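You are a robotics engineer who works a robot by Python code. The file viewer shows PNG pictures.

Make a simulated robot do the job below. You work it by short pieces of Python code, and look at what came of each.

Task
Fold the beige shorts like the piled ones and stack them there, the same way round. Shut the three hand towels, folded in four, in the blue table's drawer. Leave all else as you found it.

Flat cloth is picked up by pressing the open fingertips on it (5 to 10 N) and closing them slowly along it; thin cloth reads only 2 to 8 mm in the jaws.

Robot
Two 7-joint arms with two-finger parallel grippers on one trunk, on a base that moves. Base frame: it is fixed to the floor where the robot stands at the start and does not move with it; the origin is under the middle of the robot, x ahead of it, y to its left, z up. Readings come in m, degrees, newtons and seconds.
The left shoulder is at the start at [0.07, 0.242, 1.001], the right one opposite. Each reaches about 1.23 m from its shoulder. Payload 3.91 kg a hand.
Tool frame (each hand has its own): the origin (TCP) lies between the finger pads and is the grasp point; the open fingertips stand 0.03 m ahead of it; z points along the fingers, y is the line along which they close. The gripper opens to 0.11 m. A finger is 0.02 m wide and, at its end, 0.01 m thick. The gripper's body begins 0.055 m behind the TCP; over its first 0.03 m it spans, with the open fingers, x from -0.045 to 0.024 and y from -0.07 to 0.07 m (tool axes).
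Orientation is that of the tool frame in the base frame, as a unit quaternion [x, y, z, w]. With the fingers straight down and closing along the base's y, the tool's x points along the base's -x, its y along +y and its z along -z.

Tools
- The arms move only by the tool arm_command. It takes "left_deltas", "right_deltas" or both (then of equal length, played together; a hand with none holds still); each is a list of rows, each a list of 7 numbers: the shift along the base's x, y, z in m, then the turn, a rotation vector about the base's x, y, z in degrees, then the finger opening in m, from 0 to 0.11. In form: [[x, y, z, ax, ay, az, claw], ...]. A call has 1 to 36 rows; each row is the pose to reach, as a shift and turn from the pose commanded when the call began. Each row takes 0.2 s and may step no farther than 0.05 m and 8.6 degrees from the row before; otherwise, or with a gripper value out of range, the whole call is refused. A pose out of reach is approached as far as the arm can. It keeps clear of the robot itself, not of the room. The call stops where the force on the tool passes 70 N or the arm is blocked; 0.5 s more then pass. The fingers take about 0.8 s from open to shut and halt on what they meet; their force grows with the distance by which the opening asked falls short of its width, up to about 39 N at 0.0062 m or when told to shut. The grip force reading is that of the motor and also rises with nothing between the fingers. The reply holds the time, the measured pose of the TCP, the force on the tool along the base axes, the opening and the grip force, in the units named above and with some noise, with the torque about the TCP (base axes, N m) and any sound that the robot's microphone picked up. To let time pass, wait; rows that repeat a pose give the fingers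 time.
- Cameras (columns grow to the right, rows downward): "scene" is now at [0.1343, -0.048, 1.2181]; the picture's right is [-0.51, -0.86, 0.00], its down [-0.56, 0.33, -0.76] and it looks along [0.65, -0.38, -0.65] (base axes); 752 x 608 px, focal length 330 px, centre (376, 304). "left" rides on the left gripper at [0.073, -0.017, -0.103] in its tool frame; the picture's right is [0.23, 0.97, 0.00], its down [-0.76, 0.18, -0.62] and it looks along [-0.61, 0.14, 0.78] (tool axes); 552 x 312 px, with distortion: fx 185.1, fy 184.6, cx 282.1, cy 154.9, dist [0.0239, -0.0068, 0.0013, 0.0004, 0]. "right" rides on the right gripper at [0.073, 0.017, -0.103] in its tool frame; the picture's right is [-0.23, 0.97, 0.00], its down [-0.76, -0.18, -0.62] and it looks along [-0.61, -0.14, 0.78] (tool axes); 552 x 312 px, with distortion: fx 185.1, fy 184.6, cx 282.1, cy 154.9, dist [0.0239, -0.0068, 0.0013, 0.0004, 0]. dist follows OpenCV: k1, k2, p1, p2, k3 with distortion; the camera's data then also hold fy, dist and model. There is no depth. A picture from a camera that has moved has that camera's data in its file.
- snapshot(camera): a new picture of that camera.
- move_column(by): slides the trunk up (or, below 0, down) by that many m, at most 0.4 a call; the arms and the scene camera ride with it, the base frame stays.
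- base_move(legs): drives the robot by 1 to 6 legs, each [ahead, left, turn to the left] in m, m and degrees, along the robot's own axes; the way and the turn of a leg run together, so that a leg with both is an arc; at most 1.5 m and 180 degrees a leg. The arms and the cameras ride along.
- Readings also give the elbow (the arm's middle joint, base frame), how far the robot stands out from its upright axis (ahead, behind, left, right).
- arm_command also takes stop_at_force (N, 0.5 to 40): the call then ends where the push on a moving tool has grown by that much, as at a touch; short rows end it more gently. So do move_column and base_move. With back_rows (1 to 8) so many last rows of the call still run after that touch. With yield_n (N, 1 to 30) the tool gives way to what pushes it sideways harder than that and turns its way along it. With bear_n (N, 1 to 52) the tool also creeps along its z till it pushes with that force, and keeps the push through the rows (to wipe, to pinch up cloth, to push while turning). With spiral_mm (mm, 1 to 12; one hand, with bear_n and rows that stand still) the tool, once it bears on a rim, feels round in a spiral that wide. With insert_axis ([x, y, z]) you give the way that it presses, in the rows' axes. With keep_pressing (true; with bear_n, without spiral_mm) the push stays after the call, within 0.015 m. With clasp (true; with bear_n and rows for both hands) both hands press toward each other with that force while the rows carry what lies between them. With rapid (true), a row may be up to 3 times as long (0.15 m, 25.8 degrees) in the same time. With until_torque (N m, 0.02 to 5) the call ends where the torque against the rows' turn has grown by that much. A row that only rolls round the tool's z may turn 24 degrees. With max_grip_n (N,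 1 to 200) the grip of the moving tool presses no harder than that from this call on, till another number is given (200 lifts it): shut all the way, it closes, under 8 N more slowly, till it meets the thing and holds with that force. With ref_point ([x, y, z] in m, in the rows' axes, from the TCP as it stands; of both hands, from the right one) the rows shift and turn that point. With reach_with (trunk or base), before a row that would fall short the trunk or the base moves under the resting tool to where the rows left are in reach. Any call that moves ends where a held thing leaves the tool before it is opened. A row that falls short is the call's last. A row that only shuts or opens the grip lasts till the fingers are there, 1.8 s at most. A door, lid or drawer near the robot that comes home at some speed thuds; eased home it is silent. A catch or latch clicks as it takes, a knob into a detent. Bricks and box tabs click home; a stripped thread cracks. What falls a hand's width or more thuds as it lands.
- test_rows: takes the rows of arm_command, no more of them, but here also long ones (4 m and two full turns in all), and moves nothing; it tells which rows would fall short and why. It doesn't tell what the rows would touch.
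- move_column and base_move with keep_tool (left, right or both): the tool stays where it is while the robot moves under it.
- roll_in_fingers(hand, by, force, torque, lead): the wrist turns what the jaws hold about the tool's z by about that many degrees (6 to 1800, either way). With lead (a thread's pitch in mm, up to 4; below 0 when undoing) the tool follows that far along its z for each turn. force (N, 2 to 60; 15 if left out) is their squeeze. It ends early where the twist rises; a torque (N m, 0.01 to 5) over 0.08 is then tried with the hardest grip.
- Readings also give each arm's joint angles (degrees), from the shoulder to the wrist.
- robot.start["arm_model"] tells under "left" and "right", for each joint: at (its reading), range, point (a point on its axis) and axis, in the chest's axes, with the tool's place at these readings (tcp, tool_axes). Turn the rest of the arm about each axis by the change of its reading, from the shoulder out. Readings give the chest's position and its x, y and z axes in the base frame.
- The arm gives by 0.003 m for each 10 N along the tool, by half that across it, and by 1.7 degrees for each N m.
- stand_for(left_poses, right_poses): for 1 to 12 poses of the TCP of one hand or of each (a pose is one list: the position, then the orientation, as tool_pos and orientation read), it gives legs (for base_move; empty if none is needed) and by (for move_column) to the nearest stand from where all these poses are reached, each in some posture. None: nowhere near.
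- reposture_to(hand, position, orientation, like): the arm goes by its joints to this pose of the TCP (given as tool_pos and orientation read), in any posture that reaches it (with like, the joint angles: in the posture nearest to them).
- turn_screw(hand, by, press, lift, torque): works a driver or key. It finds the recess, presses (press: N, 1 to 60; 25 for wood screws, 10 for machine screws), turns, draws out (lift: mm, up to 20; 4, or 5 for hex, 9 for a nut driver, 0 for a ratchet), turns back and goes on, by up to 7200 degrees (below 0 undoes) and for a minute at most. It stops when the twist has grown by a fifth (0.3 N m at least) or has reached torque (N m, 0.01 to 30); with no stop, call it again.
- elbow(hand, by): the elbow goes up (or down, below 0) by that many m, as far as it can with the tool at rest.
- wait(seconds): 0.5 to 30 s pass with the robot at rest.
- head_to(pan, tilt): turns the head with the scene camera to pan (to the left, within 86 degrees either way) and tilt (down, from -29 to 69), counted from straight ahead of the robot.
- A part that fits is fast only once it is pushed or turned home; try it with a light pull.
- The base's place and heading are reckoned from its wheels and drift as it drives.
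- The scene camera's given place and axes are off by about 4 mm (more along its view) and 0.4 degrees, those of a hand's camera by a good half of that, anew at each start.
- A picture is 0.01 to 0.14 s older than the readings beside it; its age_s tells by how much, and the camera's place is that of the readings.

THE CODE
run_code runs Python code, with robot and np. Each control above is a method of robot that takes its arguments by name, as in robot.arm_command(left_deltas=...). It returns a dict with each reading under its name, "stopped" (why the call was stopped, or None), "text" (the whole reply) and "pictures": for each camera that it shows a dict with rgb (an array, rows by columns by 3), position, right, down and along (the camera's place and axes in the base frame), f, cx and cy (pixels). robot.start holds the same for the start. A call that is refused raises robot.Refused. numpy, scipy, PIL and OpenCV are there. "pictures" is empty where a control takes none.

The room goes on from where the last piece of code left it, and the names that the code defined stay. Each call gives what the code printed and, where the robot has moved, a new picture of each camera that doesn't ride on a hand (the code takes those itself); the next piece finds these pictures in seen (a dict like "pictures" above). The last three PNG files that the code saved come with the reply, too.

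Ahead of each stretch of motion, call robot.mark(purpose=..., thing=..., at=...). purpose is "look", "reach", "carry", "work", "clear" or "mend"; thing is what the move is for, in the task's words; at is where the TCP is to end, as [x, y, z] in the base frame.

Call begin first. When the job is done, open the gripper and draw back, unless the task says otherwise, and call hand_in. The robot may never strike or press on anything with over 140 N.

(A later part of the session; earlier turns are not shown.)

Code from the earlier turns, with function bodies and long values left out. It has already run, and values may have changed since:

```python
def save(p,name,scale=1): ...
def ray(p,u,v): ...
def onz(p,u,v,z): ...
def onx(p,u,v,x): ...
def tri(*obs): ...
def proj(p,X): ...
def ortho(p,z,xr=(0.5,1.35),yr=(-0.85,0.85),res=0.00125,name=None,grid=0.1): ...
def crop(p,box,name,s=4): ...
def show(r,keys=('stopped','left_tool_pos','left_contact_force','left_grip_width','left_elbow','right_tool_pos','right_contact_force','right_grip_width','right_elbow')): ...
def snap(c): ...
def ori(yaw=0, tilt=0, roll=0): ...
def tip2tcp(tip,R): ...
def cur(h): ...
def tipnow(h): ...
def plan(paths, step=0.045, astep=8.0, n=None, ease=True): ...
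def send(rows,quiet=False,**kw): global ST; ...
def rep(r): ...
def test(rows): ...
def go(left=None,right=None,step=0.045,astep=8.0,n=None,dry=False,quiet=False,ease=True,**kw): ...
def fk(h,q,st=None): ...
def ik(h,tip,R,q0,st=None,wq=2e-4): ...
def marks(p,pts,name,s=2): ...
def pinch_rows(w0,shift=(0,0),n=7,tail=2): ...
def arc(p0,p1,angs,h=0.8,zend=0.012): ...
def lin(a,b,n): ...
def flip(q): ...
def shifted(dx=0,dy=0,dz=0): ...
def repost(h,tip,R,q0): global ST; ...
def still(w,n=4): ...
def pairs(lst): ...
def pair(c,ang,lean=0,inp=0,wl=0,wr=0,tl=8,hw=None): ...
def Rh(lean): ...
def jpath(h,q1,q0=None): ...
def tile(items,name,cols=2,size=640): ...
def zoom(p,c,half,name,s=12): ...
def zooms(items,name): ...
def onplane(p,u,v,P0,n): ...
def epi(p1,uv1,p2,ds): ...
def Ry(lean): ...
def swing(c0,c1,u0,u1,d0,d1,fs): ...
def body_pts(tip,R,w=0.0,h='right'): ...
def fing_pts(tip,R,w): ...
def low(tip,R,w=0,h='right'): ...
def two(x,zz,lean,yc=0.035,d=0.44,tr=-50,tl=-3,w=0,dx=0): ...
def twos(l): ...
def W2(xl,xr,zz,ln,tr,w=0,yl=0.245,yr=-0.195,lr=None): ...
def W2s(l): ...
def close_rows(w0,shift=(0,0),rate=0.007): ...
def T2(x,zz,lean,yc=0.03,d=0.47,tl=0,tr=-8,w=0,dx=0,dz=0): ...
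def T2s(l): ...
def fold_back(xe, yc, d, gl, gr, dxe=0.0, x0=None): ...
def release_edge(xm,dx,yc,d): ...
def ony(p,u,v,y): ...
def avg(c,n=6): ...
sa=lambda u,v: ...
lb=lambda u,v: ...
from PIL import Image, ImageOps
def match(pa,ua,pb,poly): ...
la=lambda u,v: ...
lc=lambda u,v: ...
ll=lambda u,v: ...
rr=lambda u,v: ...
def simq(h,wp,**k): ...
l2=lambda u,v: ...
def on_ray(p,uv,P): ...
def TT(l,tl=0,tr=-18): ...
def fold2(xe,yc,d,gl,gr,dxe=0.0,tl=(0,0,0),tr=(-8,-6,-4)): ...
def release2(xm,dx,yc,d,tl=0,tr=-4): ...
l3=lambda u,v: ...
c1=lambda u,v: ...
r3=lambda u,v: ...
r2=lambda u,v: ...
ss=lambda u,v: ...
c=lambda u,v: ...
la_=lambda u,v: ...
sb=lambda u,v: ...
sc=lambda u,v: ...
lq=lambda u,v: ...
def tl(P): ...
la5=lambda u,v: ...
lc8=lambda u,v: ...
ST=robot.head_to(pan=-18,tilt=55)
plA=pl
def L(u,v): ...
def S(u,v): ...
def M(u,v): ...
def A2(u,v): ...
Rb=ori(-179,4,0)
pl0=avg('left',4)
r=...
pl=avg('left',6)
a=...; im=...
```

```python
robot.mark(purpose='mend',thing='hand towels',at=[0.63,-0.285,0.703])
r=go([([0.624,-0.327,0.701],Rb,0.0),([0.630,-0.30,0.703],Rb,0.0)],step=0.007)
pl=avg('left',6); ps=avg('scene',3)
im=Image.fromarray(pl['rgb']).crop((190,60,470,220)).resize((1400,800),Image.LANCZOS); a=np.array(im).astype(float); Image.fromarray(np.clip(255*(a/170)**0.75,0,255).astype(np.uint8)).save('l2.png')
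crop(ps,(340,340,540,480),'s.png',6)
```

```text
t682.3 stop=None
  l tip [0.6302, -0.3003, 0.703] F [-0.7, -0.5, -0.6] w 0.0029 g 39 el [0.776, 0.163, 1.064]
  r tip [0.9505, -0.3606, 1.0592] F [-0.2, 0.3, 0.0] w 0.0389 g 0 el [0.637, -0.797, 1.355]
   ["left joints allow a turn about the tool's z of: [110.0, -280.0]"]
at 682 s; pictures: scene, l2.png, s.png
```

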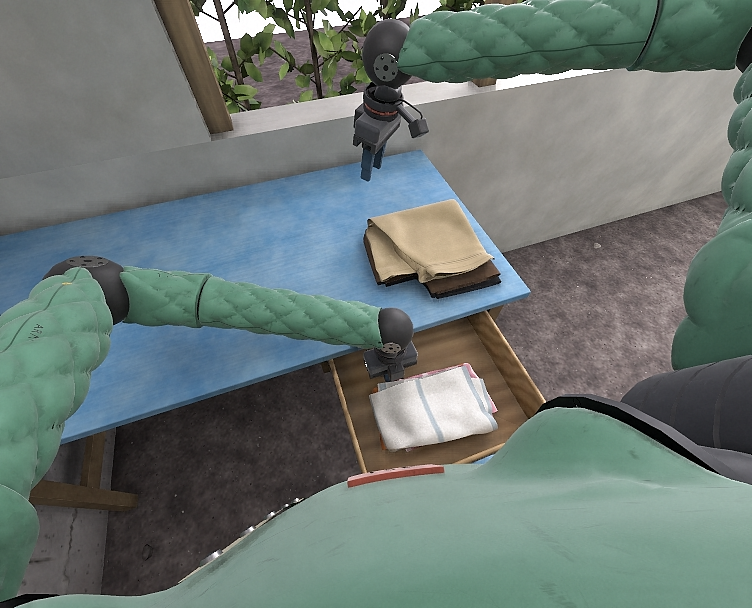

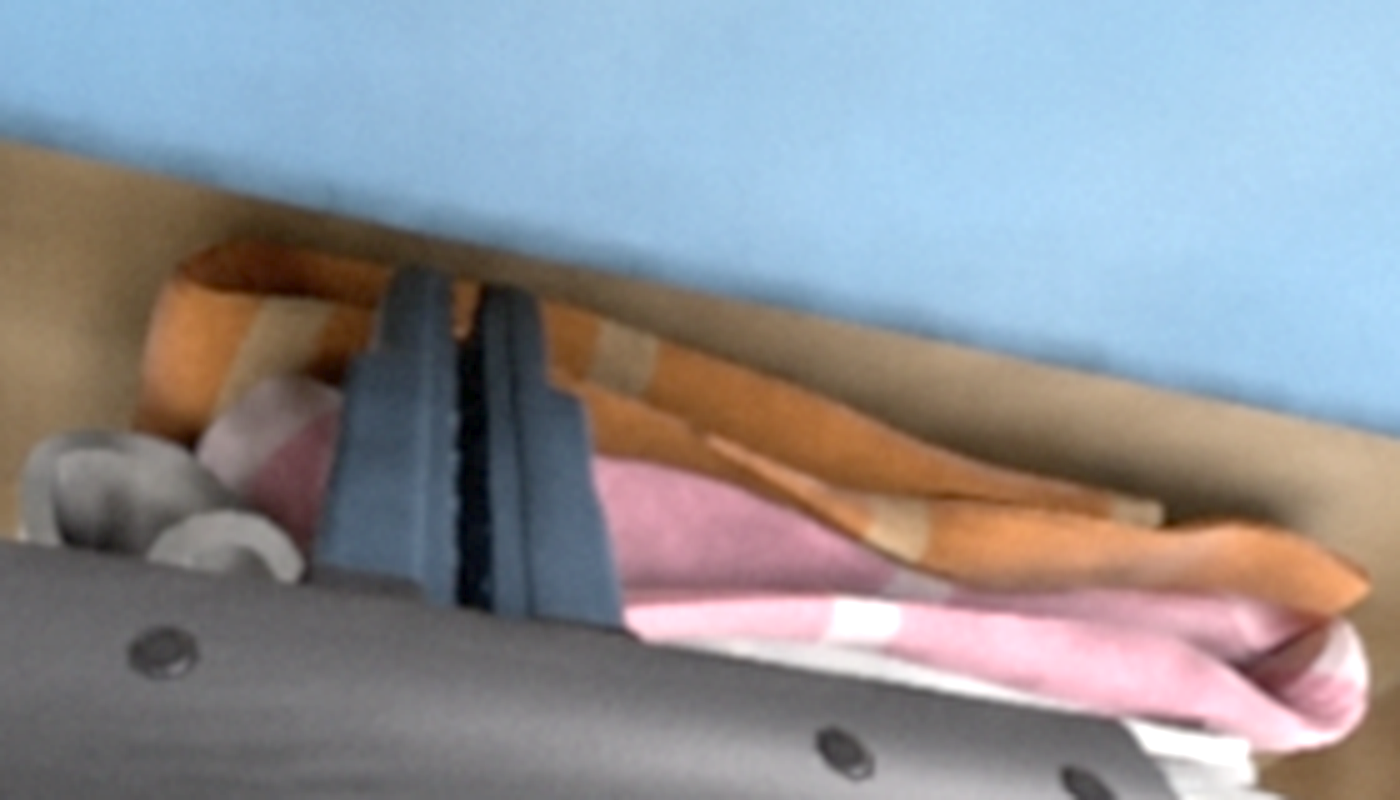

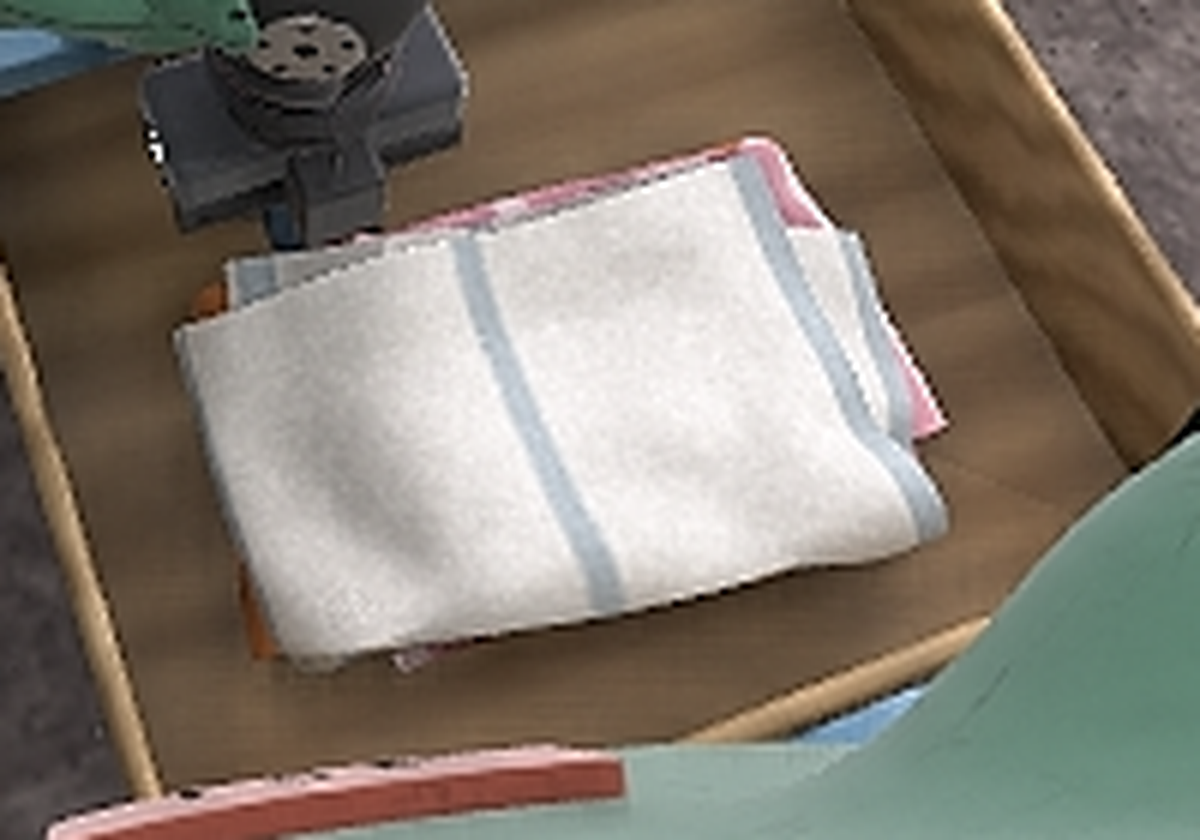

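```python
r=go([([0.635,-0.28,0.703],Rb,0.0),([0.634,-0.266,0.702],Rb,0.0)],step=0.007)
pl=avg('left',6); ps=avg('scene',3)
im=Image.fromarray(pl['rgb']).crop((200,60,500,230)).resize((1500,850),Image.LANCZOS); a=np.array(im).astype(float); Image.fromarray(np.clip(255*(a/170)**0.75,0,255).astype(np.uint8)).save('l2.png')
crop(ps,(340,340,540,480),'s.png',6)
```

```text
t683.6 stop=None
  l tip [0.6337, -0.2657, 0.7026] F [-0.6, -0.6, -0.8] w 0.0029 g 39 el [0.772, 0.197, 1.07]
  r tip [0.9505, -0.3604, 1.0593] F [-0.3, 0.4, 0.2] w 0.0389 g 0 el [0.636, -0.797, 1.355]
   ["left joints allow a turn about the tool's z of: [120.0, -290.0]"]
at 684 s; pictures: scene, l2.png, s.png
```

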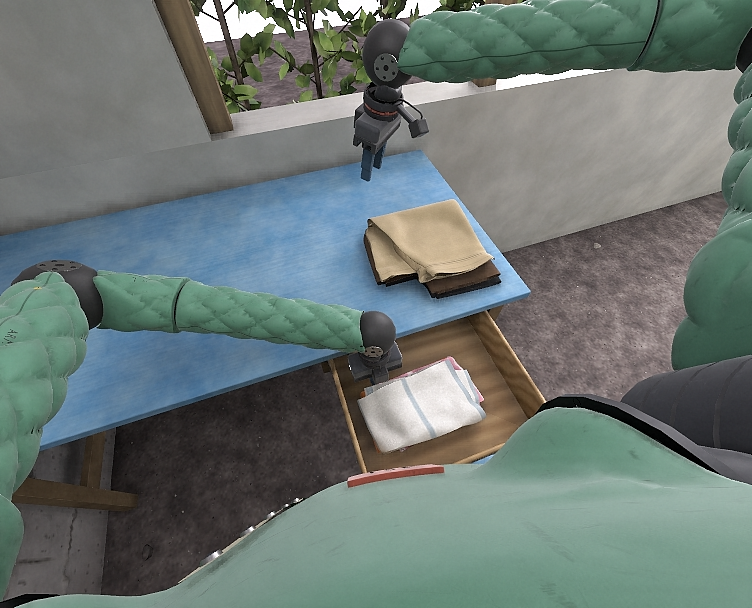

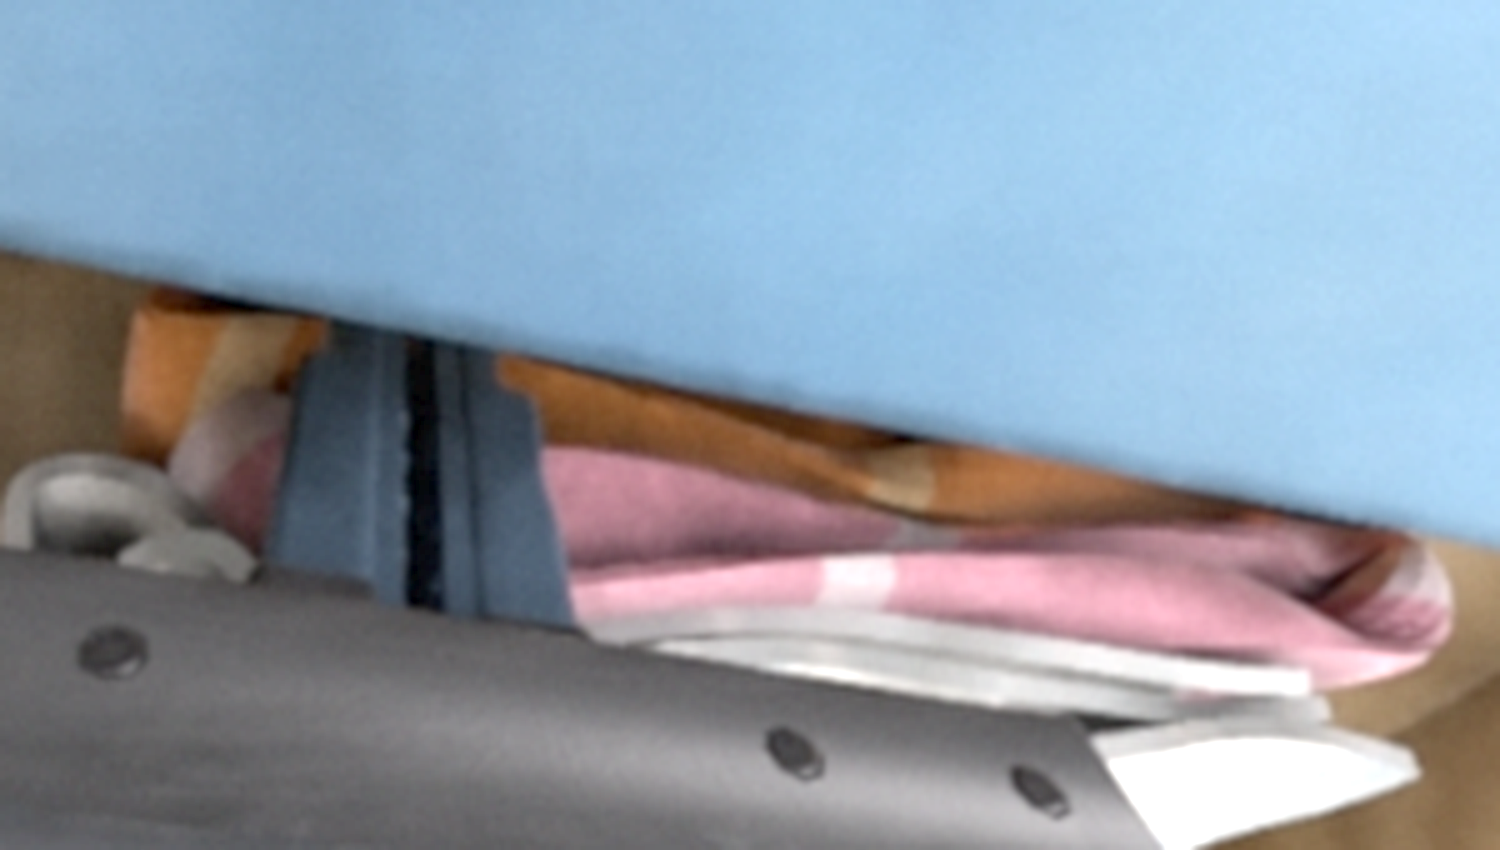

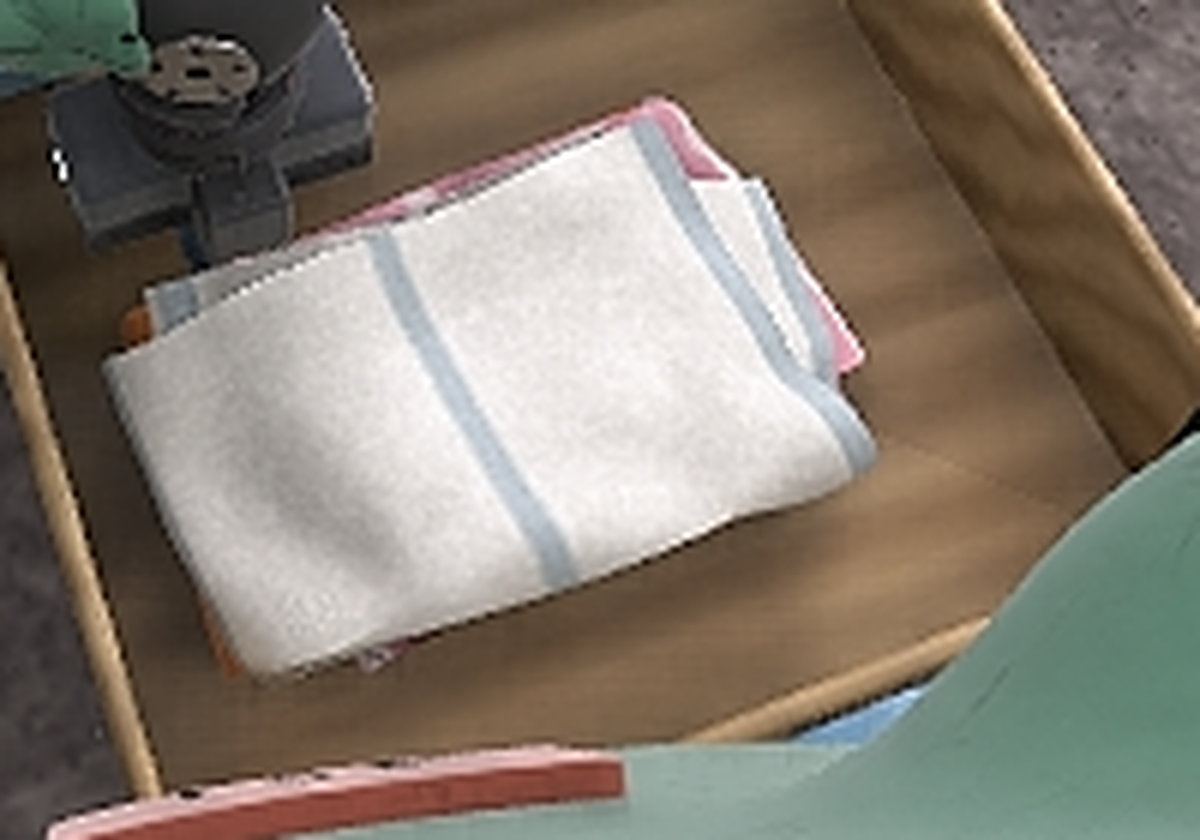

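```python
robot.mark(purpose='clear',thing='hand towels',at=[0.645,-0.262,0.775])
r=go([([0.634,-0.266,0.7025],Rb,0.016)],n=3,quiet=True)
r=go([([0.646,-0.264,0.712],Rb,0.02),([0.642,-0.255,0.78],Rb,0.03)],step=0.025)
pl=avg('left',8); ps=avg('scene',4)
im=Image.fromarray(pl['rgb']).crop((200,60,480,220)).resize((1680,960),Image.LANCZOS); a=np.array(im).astype(float); Image.fromarray(np.clip(255*(a/190)**0.8,0,255).astype(np.uint8)).save('l2.png')
crop(ps,(330,335,530,475),'s.png',6)
```

```text
t685.7 stop=None
  l tip [0.6426, -0.255, 0.7803] F [0.0, 0.3, -0.7] w 0.0298 g 0 el [0.786, 0.215, 1.119]
  r tip [0.9503, -0.3606, 1.0591] F [-0.3, 0.3, 0.3] w 0.0389 g 0 el [0.636, -0.797, 1.355]
   ["left joints allow a turn about the tool's z of: [110.0, -270.0]"]
at 686 s; pictures: scene, l2.png, s.png
```

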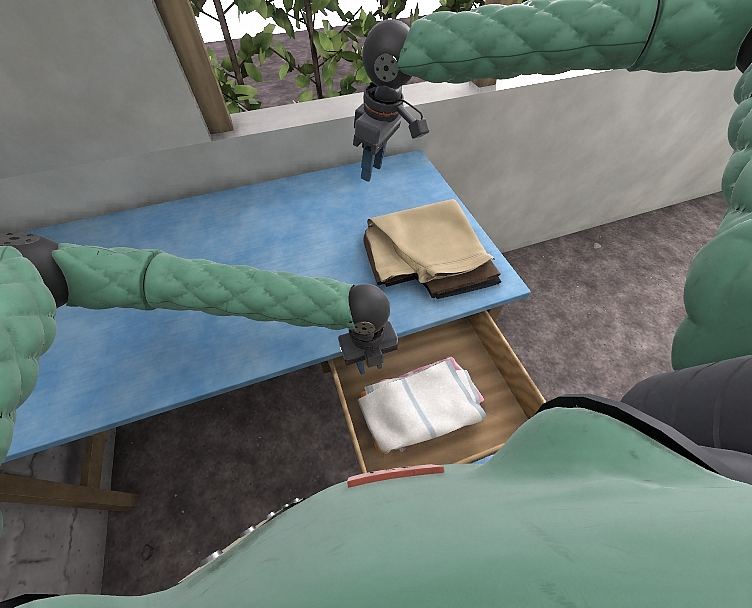

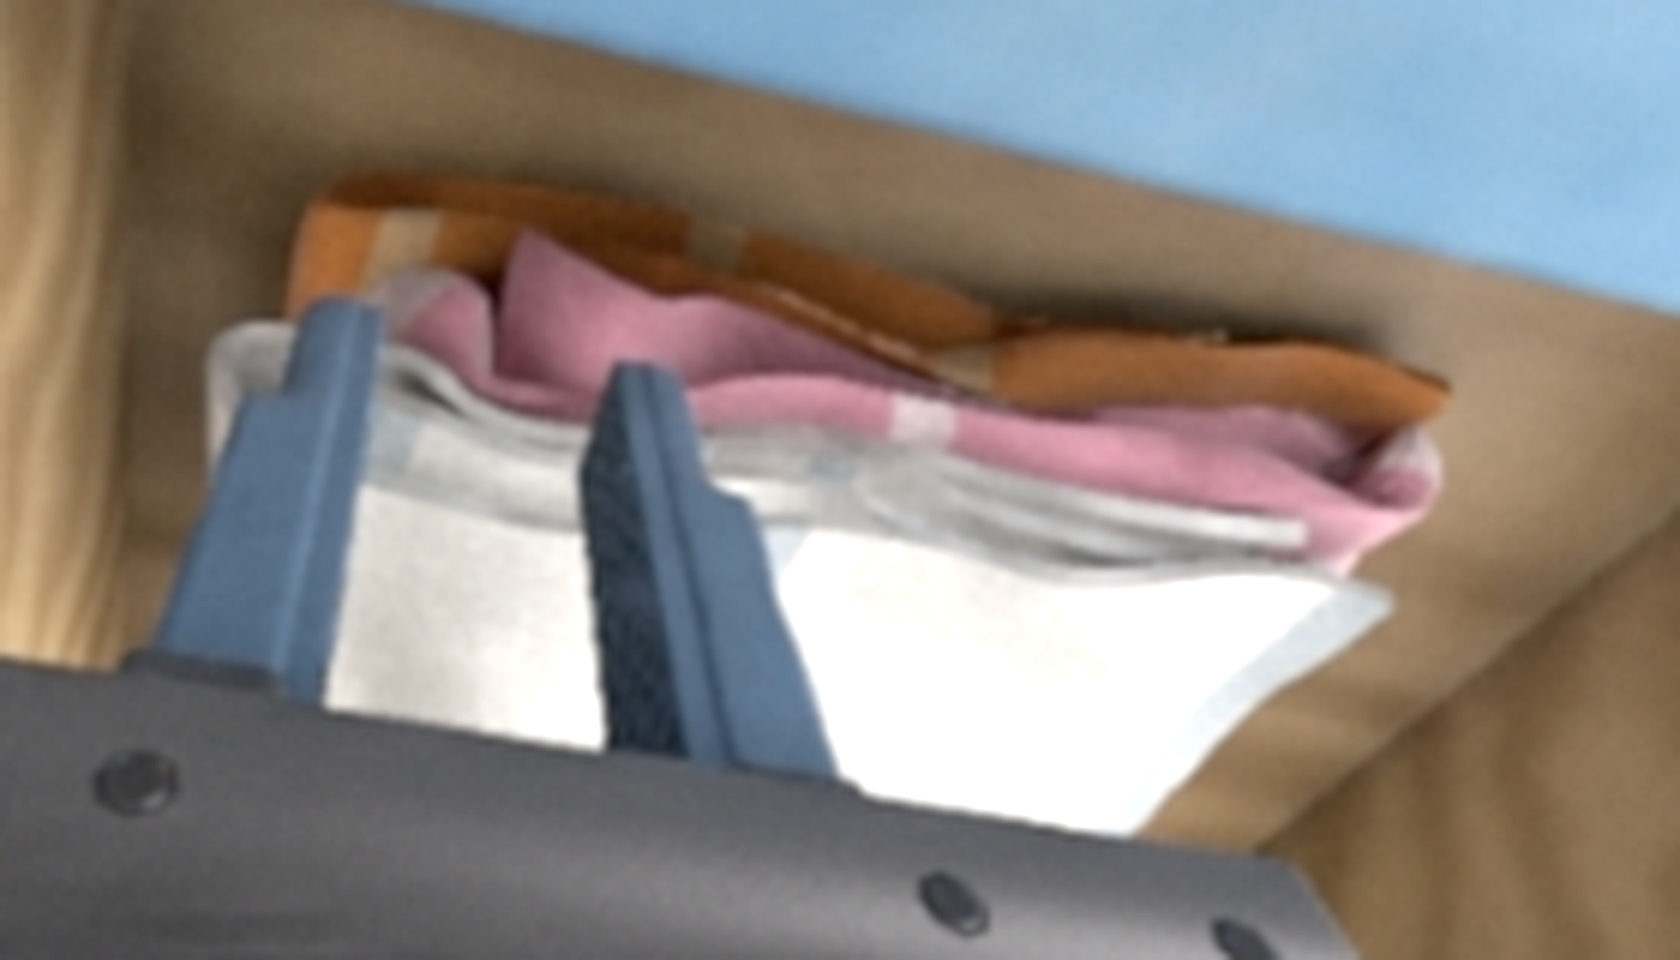

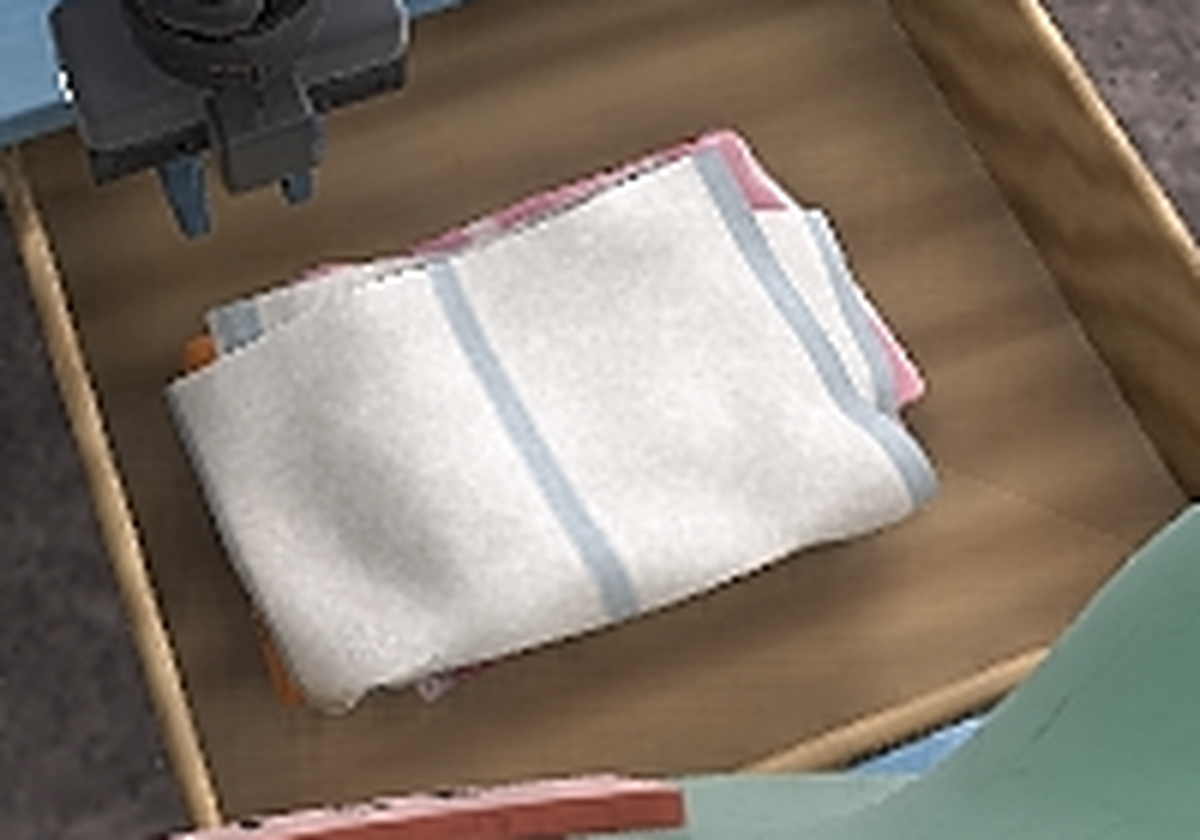

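```python
def N(u,v): return (200+u/6,60+v/6)
def S2(u,v): return (330+u/6,335+v/6)
print('TO',tri((ps,*S2(716,150)),(pl,*N(1395,600))),'stripe far',tri((ps,*S2(452,258)),(pl,*N(812,530))))
for u in [(300,315),(350,292),(560,215)]: print('top edge',match(ps,S2(*u),pl,[N(365,490),N(580,535),N(812,530),N(1100,590)]))
print('pink low end',np.round(onz(pl,*N(527,228),0.70),3),'pink top end',np.round(onz(pl,*N(385,275),0.708),3))
print({k:v for k,v in ST.items() if 'stand' in k or 'chest' in k or 'base' in k})
print('panel top',[np.round(onz(ps,u,v,0.765),3) for u,v in [(478,462),(490,457)]])
for yy in (-0.30,-0.34,-0.385):
  for tl in (-10,-20):
    Rp=ori(-179,tl,0)
    lp=[([0.53,-0.29,0.83],ori(-179,-3,0),0.01),([0.37,yy,0.82],Rp,0.0),([0.35,yy,0.745],Rp,0.0),([0.686,yy,0.745],Rp,0.0)]
    t=go(lp,step=0.045,dry=True); print(yy,tl,t['text'][:300].split('\n')[0])
```

```text
TO (array([ 0.6154, -0.449 ,  0.7414]), [0.0001, 0.0001]) stripe far (array([ 0.604 , -0.3292,  0.7433]), [0.0015, 0.0015])
top edge (array([ 0.5981, -0.2659,  0.7518]), np.float64(0.0), array([282.3, 146.2]))
top edge (array([ 0.6005, -0.2871,  0.7529]), np.float64(0.0003), array([301.8, 149.1]))
top edge (array([ 0.607 , -0.3769,  0.7474]), np.float64(0.0005), array([376.9, 157. ]))
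pink low end [ 0.63  -0.264  0.7  ] pink top end [ 0.617 -0.238  0.708]
{'stands out': [0.78, 0.27, 0.44, 0.74], 'chest position': [0.2261, -0.1522, 1.2801], 'chest axes': [[1.0, 0.0031, -0.0092], [-0.003, 1.0, 0.0027], [0.0092, -0.0027, 1.0]]}
panel top [array([ 0.39 , -0.401,  0.765]), array([ 0.391, -0.428,  0.765])]
22 rows
TEST left hand would fall short: row 7, 8, 9, 10, 11, 12, 13, 14, 15, 16 (row 7: the arm would meet the robot's body; short by 0.004 m and 0.0 degrees; another posture of the arm reaches the last pose; with reach_with the robot looks for a place from which the rows are in reach)
-0.3 -10 left hand would fall short: row 7, 8, 9, 10, 11, 12, 13, 14, 15, 16 (row 7: the arm would meet the robot's body; short by 0.004 m and 0.0 degrees; another posture of the arm reaches the last pose; with reach_with the robot looks for a place from which the rows are in reach)
22 rows
TEST left hand would fall short: row 7, 8, 9, 10, 11, 12, 13, 14, 15, 16, 17 (row 7: the arm would meet the robot's body; short by 0.019 m and 2.0 degrees; another posture of the arm reaches the last pose; with reach_with the robot looks for a place from which the rows are in reach)
-0.3 -20 left hand would fall short: row 7, 8, 9, 10, 11, 12, 13, 14, 15, 16, 17 (row 7: the arm would meet the robot's body; short by 0.019 m and 2.0 degrees; another posture of the arm reaches the last pose; with reach_with the robot looks for a place from which the rows are in reach)
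23 rows
TEST left hand would fall short: row 8, 9, 10, 11, 12, 13, 14, 15, 16, 17 (row 8: the arm would meet the robot's body; short by 0.022 m and 1.0 degrees; another posture of the arm reaches the last pose; with reach_with the robot looks for a place from which the rows are in reach)
-0.34 -10 left hand would fall short: row 8, 9, 10, 11, 12, 13, 14, 15, 16, 17 (row 8: the arm would meet the robot's body; short by 0.022 m and 1.0 degrees; another posture of the arm reaches the last pose; with reach_with the robot looks for a place from which the rows are in reach)
23 rows
TEST left hand would fall short: row 8, 9, 10, 11, 12, 13, 14, 15, 16, 17, 18 (row 8: the arm would meet the robot's body; short by 0.04 m and 3.0 degrees; another posture of the arm reaches the last pose; with reach_with the robot looks for a place from which the rows are in reach)
-0.34 -20 left hand would fall short: row 8, 9, 10, 11, 12, 13, 14, 15, 16, 17, 18 (row 8: the arm would meet the robot's body; short by 0.04 m and 3.0 degrees; another posture of the arm reaches the last pose; with reach_with the robot looks for a place from which the rows are in reach)
23 rows
TEST every row is in reach
-0.385 -10 every row is in reach
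23 rows
TEST left hand would fall short: row 10, 11, 12, 13, 14, 15 (row 10: the arm would meet the robot's body; short by 0.008 m and 1.0 degrees; another posture of the arm reaches the last pose; with reach_with the robot looks for a place from which the rows are in reach)
-0.385 -20 left hand would fall short: row 10, 11, 12, 13, 14, 15 (row 10: the arm would meet the robot's body; short by 0.008 m and 1.0 degrees; another posture of the arm reaches the last pose; with reach_with the robot looks for a place from which the rows are in reach)
at 686 s; pictures: scene
```

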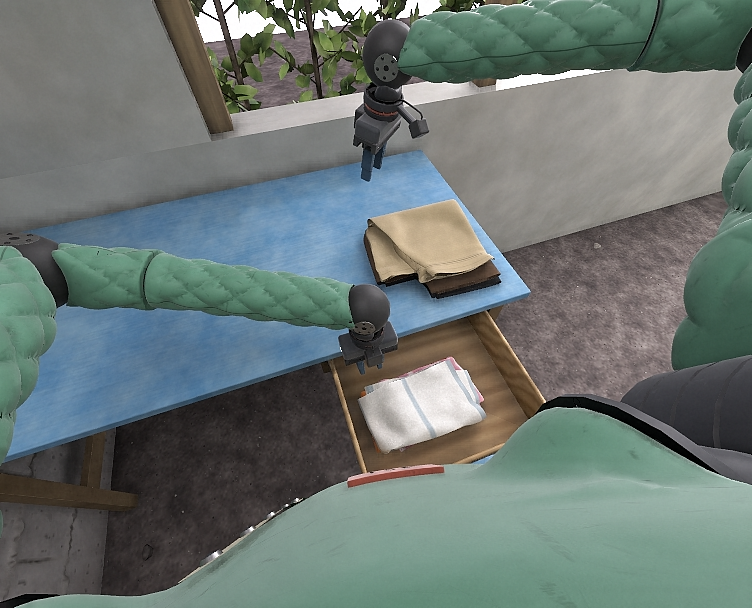

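```python
Rp=ori(-179,-2,0)
lp=[([0.58,-0.30,0.82],ori(-179,0,0),0.015),([0.45,-0.375,0.82],Rp,0.0),([0.355,-0.385,0.80],Rp,0.0)]
full=lp+[([0.353,-0.385,0.742],Rp,0.0),([0.50,-0.385,0.742],ori(-179,-8,0),0.0),([0.686,-0.383,0.742],ori(-179,-15,0),0.0)]
t=go(full,step=0.04,dry=True); print(t['text'][:300])
if 'every row' in t['text']:
    robot.mark(purpose='reach',thing="blue table's drawer",at=[0.353,-0.385,0.742])
    r=go(lp,step=0.04)
    pl=avg('left',5); ps=avg('scene',3); save(pl,'l.png',2); crop(ps,(330,335,530,475),'s.png',6)
```

```text
21 rows
TEST every row is in reach
every row is in reach
t688.0 stop=None
  l tip [0.3541, -0.3855, 0.8004] F [-0.4, 0.1, -0.4] w 0.0000 g 30 el [0.733, -0.074, 1.029]
  r tip [0.9504, -0.3606, 1.0593] F [-0.3, 0.4, 0.4] w 0.0389 g 0 el [0.639, -0.795, 1.356]
   ["left joints allow a turn about the tool's z of: [70.0, -40.0]"]
at 688 s; pictures: scene, l.png, s.png
```

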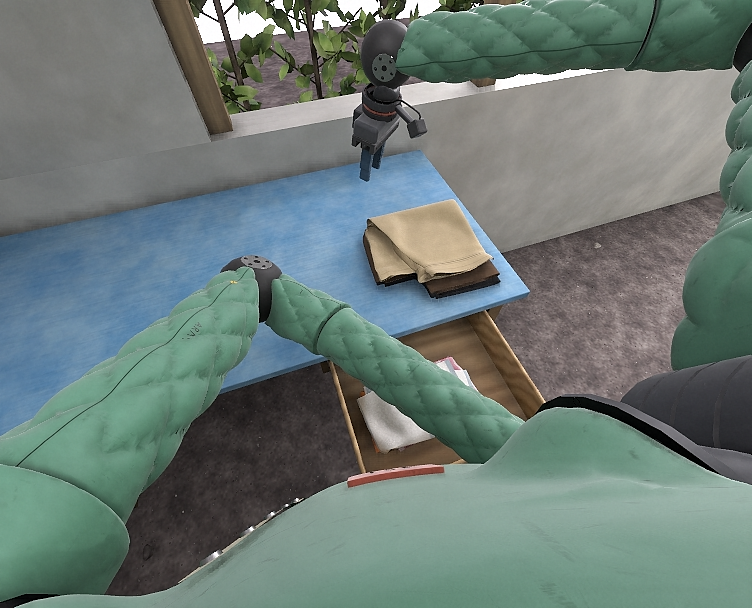

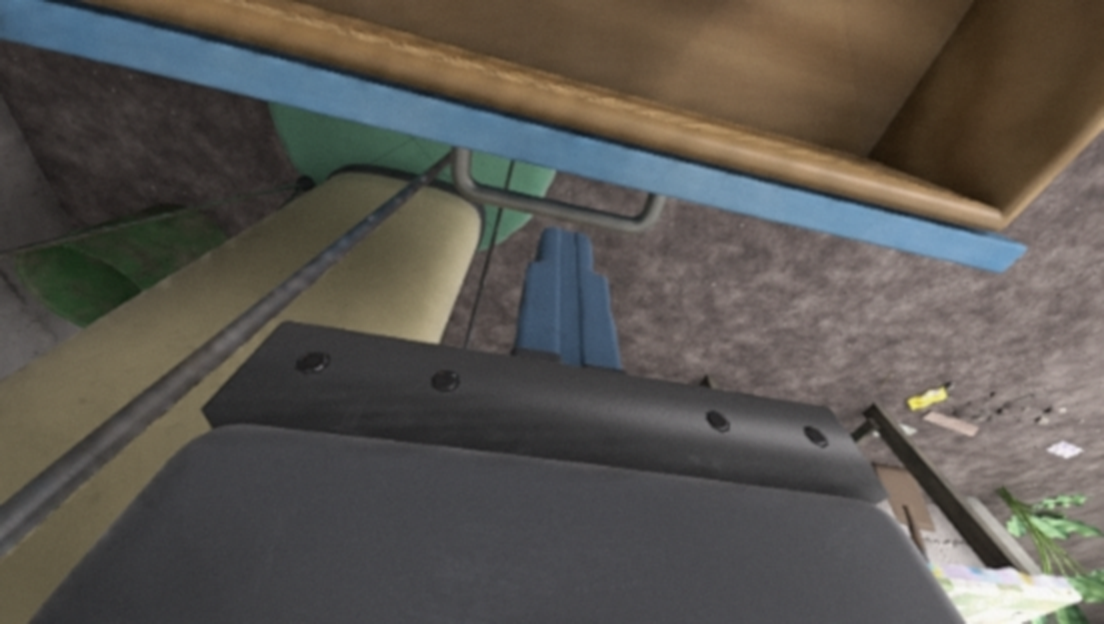

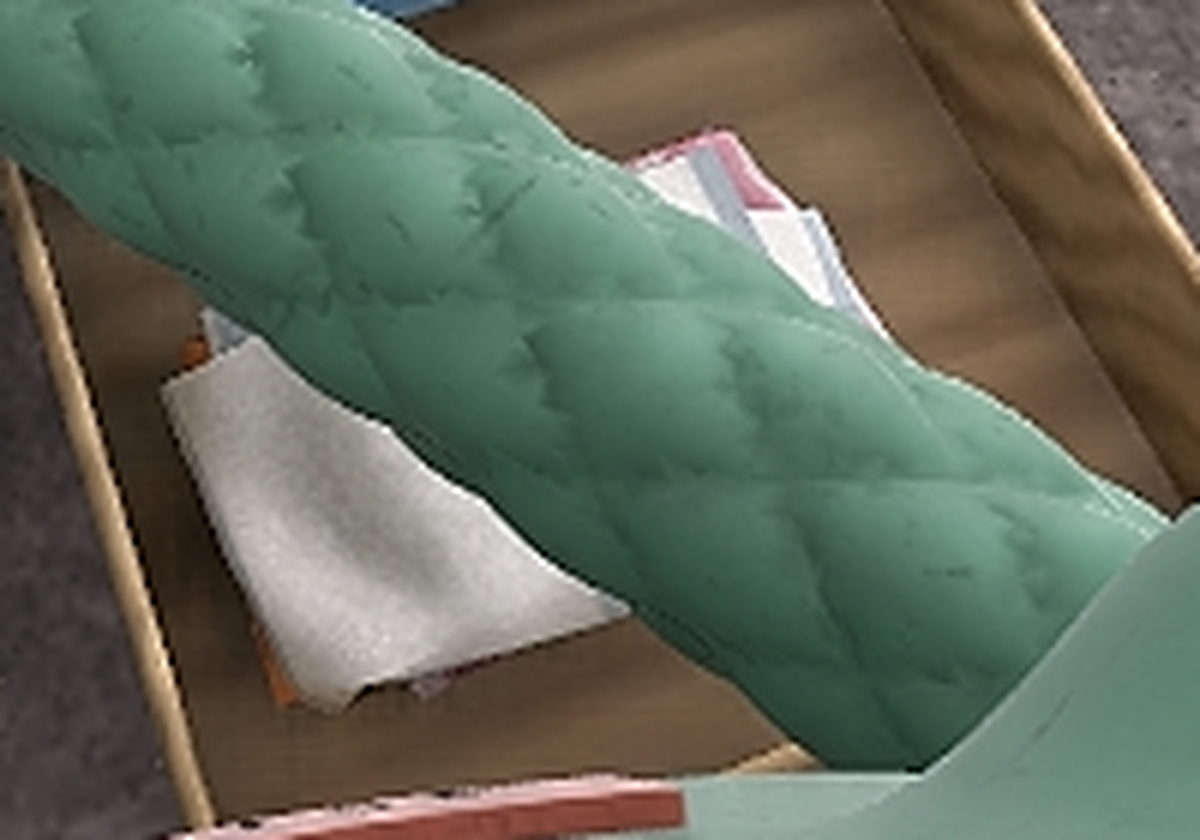

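```python
for z in (0.765,0.772): print(z,'outer edge',np.round(onz(pl,280,85,z),4),np.round(onz(pl,150,57.5,z),4),'inner',np.round(onz(pl,280,66,z),4),'right end',np.round(onz(pl,500,136,z),3))
print('bar',np.round(onz(pl,278,104.5,0.715),4))
```

```text
0.765 outer edge [ 0.3749 -0.3783  0.765 ] [ 0.3699 -0.2704  0.765 ] inner [ 0.39   -0.3746  0.765 ] right end [ 0.38  -0.618  0.765]
0.772 outer edge [ 0.3768 -0.3779  0.772 ] [ 0.372  -0.2743  0.772 ] inner [ 0.3913 -0.3743  0.772 ] right end [ 0.381 -0.608  0.772]
bar [ 0.338 -0.385  0.715]
at 688 s; pictures: none, as the robot has not moved
```

```python
robot.mark(purpose='work',thing="blue table's drawer",at=[0.686,-0.383,0.742])
r=go([([0.355,-0.385,0.755],Rp,0.0),([0.362,-0.385,0.742],Rp,0.0),([0.475,-0.385,0.742],ori(-179,-7,0),0.0)],step=0.022)
pl=avg('left',3); ps=avg('scene',3); save(pl,'l.png',2); crop(ps,(300,280,560,480),'s.png',4)
```

```text
t689.9 stop=None
  l tip [0.4756, -0.3845, 0.7413] F [-2.2, 1.5, -0.9] w 0.0000 g 31 el [0.766, -0.01, 1.058]
  r tip [0.9508, -0.3605, 1.0589] F [-0.4, 0.2, 0.5] w 0.0389 g 0 el [0.638, -0.796, 1.356]
   ["left joints allow a turn about the tool's z of: [110.0, -250.0]"]
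at 690 s; pictures: scene, l.png, s.png
```

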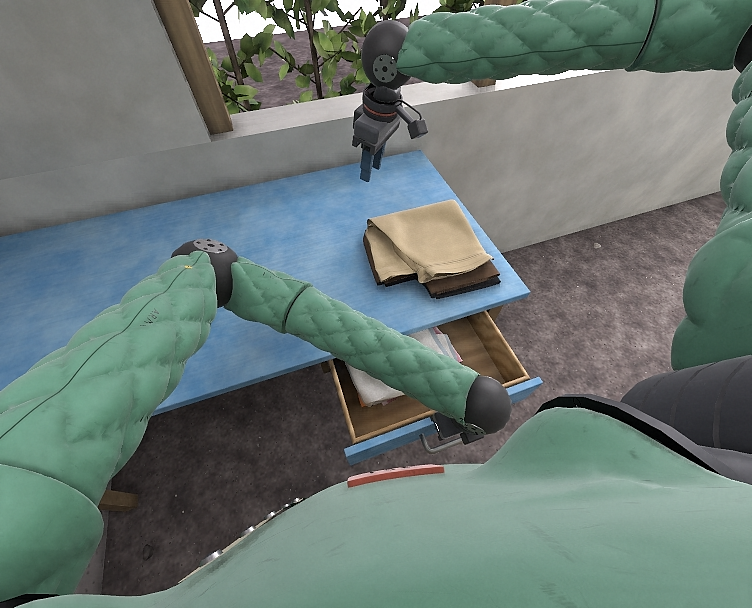

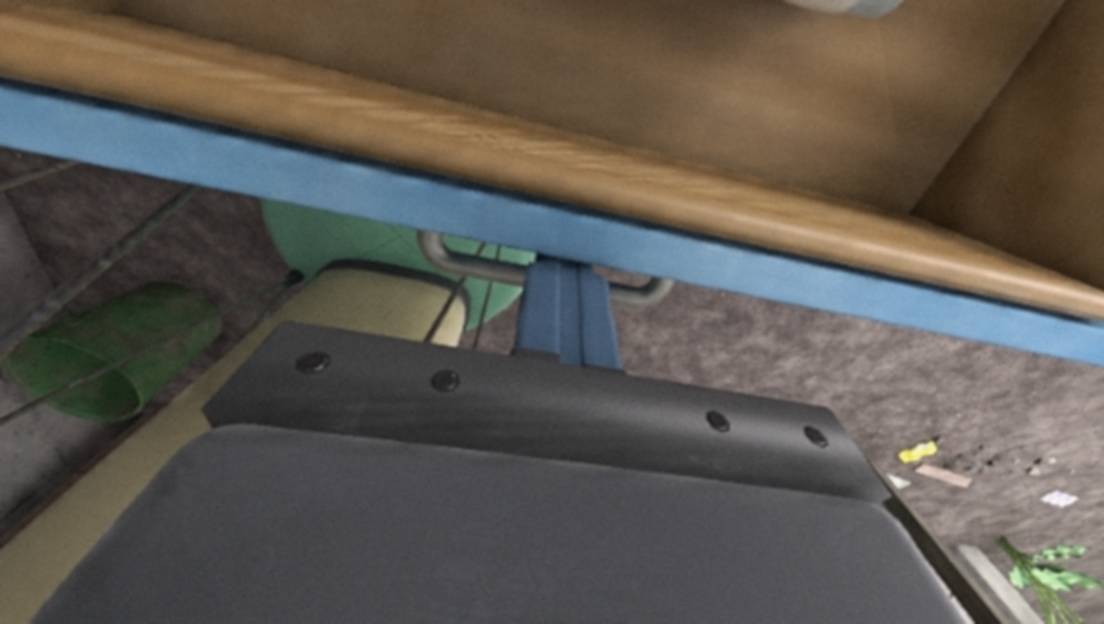

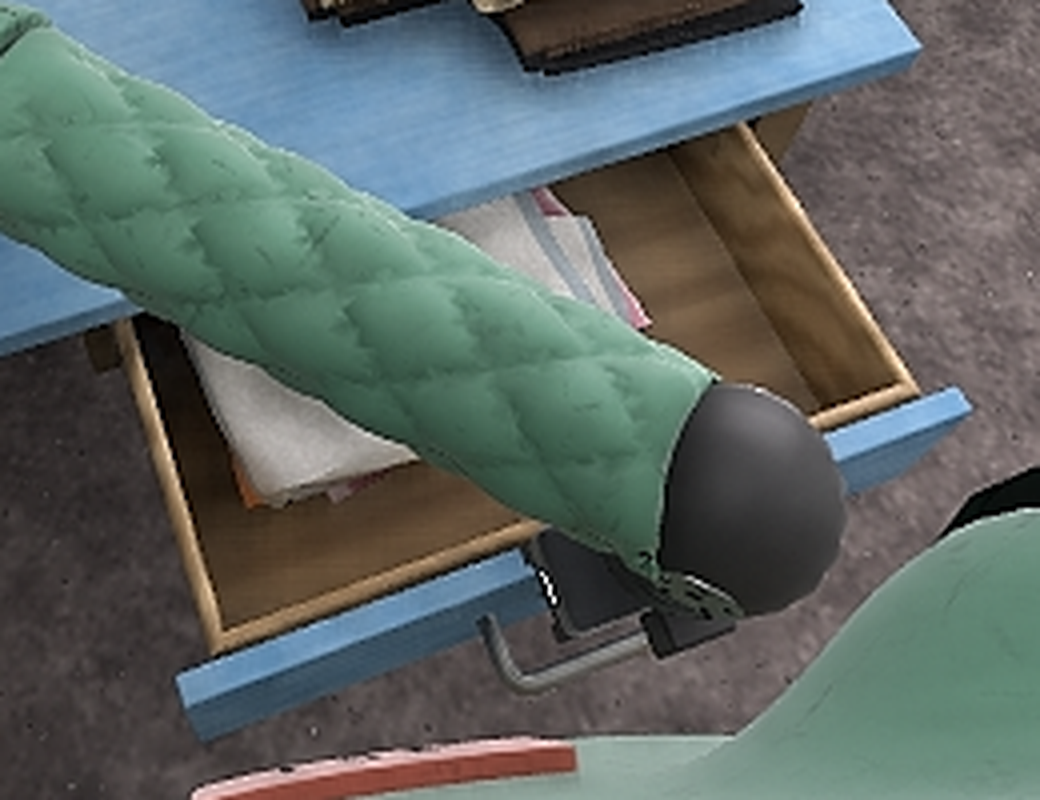

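```python
Re=ori(-179,-15,0)
r=go([([0.668,-0.383,0.742],Re,0.0)],step=0.022)
r=go([([0.70,-0.383,0.742],Re,0.0)],step=0.004,stop_at_force=6)
print(r['text'][-600:])
pl=avg('left',3); ps=avg('scene',3); save(pl,'l.png',2); crop(ps,(300,240,560,440),'s.png',4)
```

```text
t692.1 stop=None
  l tip [0.6676, -0.3831, 0.7419] F [-3.1, 0.7, -1.8] w 0.0000 g 30 el [0.801, 0.047, 1.127]
  r tip [0.9506, -0.3604, 1.0591] F [-0.6, 0.3, 0.4] w 0.0389 g 0 el [0.638, -0.796, 1.356]
   ["left joints allow a turn about the tool's z of: [130.0, -280.0]"]
t694.2 stop=stopped in row 8 (left hand): the force on the tool changed by as much as was asked; the commanded pose now lies on the row's line, as far along as the tool got
  l tip [0.6893, -0.383, 0.7419] F [-2.6, 0.3, -0.3] w 0.0000 g 30 el [0.803, 0.054, 1.132]
  r tip [0.9506, -0.3606, 1.0591] F [-0.5, 0.1, 0.5] w 0.0389 g 0 el [0.638, -0.796, 1.356]
   ["left joints allow a turn about the tool's z of: [130.0, -280.0]", 'heard: thud', "stopped in row 8 (left hand): the force on the tool changed by as much as was asked; the commanded pose now lies on the row's line, as far along as the tool got"]
.7, 52.3, -106.8, 114.5, 91.6, -71.4, 16.5]
right_elbow: [0.638, -0.796, 1.356]
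left joints allow a turn about the tool's z of: [130.0, -280.0]
trunk travel left (down, up): [-0.727, 0.213]
robot x, y, heading: [0.2111, -0.15, 0.1]
stands out: [0.78, 0.27, 0.32, 0.74]
chest position: [0.2263, -0.1538, 1.2812]
chest axes: [[1.0, 0.0031, -0.0093], [-0.0031, 1.0, 0.004], [0.0093, -0.0039, 0.9999]]
head pan, tilt: [-18.1, 55.0]
heard: thud
stopped in row 8 (left hand): the force on the tool changed by as much as was asked; the commanded pose now lies on the row's line, as far along as the tool got
at 694 s; pictures: scene, l.png, s.png
```

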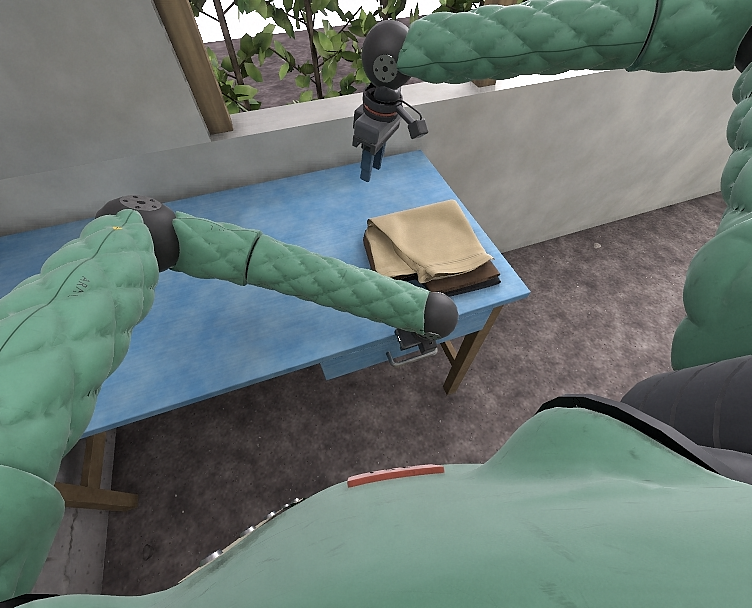

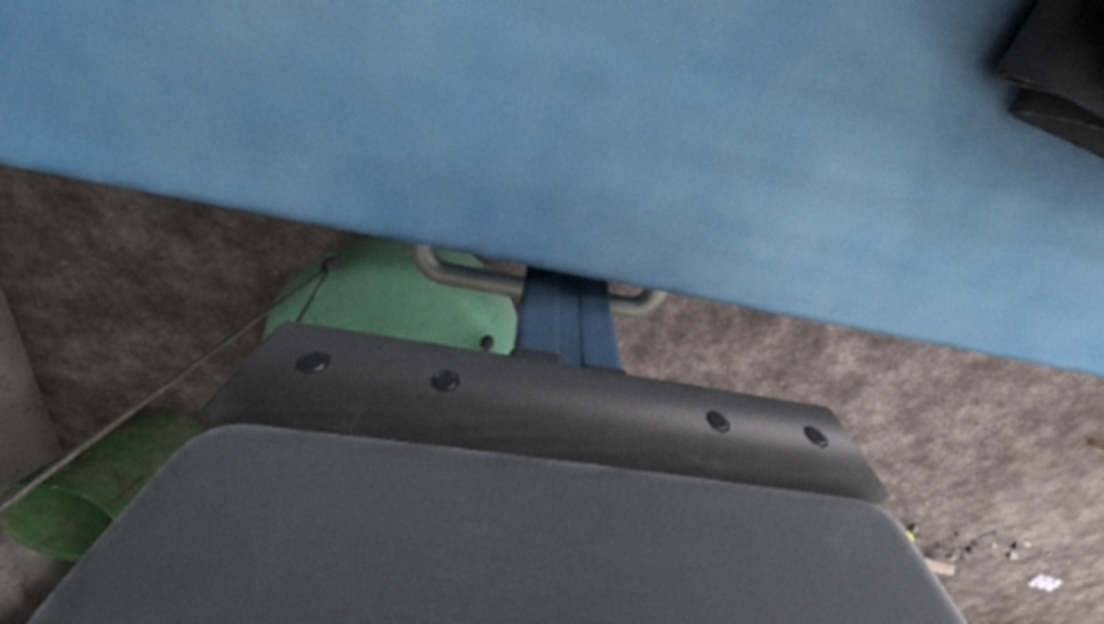

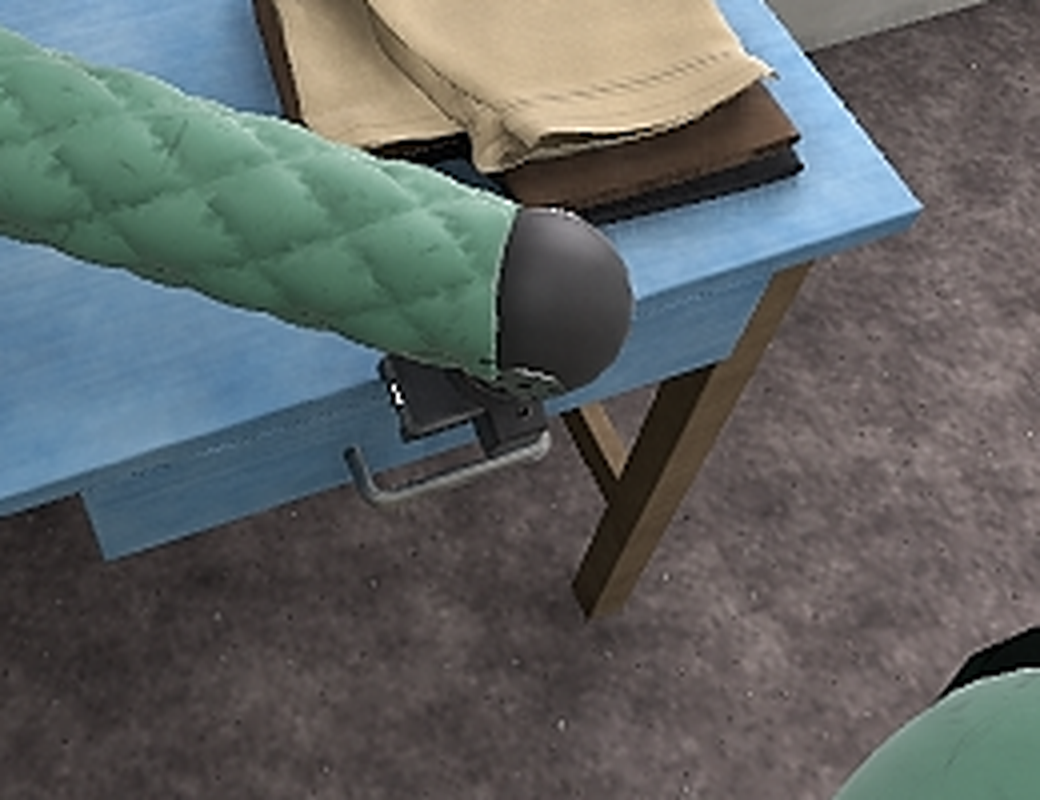

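```python
lp=[([0.668,-0.383,0.765],Re,0.0),([0.63,-0.33,0.86],ori(-175,-8,0),0.03),([0.66,0.0,1.0],ori(-120,0,0),0.08),([0.70,0.15,1.03],ori(-90,0,0),0.08)]
t=go(lp,step=0.045,dry=True); print(t['text'][:300])
if 'every row' in t['text']:
    robot.mark(purpose='clear',thing="blue table's drawer",at=[0.70,0.15,1.03])
    r=go(lp,step=0.045)
    ps=avg('scene',4); crop(ps,(280,170,560,430),'s.png',4); pl=avg('left',3); save(pl,'l.png',2); save(avg('right',2),'r.png',2)
```

```text
18 rows
TEST left hand would fall short: row 14 (row 14: joint 4 at its end (1 is at the shoulder); short by 0.037 m and 7.0 degrees; another posture of the arm reaches the last pose; with reach_with the robot looks for a place from which the rows are in reach)
left hand would fall short: row 14 (row 14: joint 4 at its end (1 is at the shoulder); short by 0.037 m and 7.0 degrees; another posture of the arm reaches the last pose; with reach_with the robot looks for a place from which the rows are in reach)
at 694 s; pictures: scene
```

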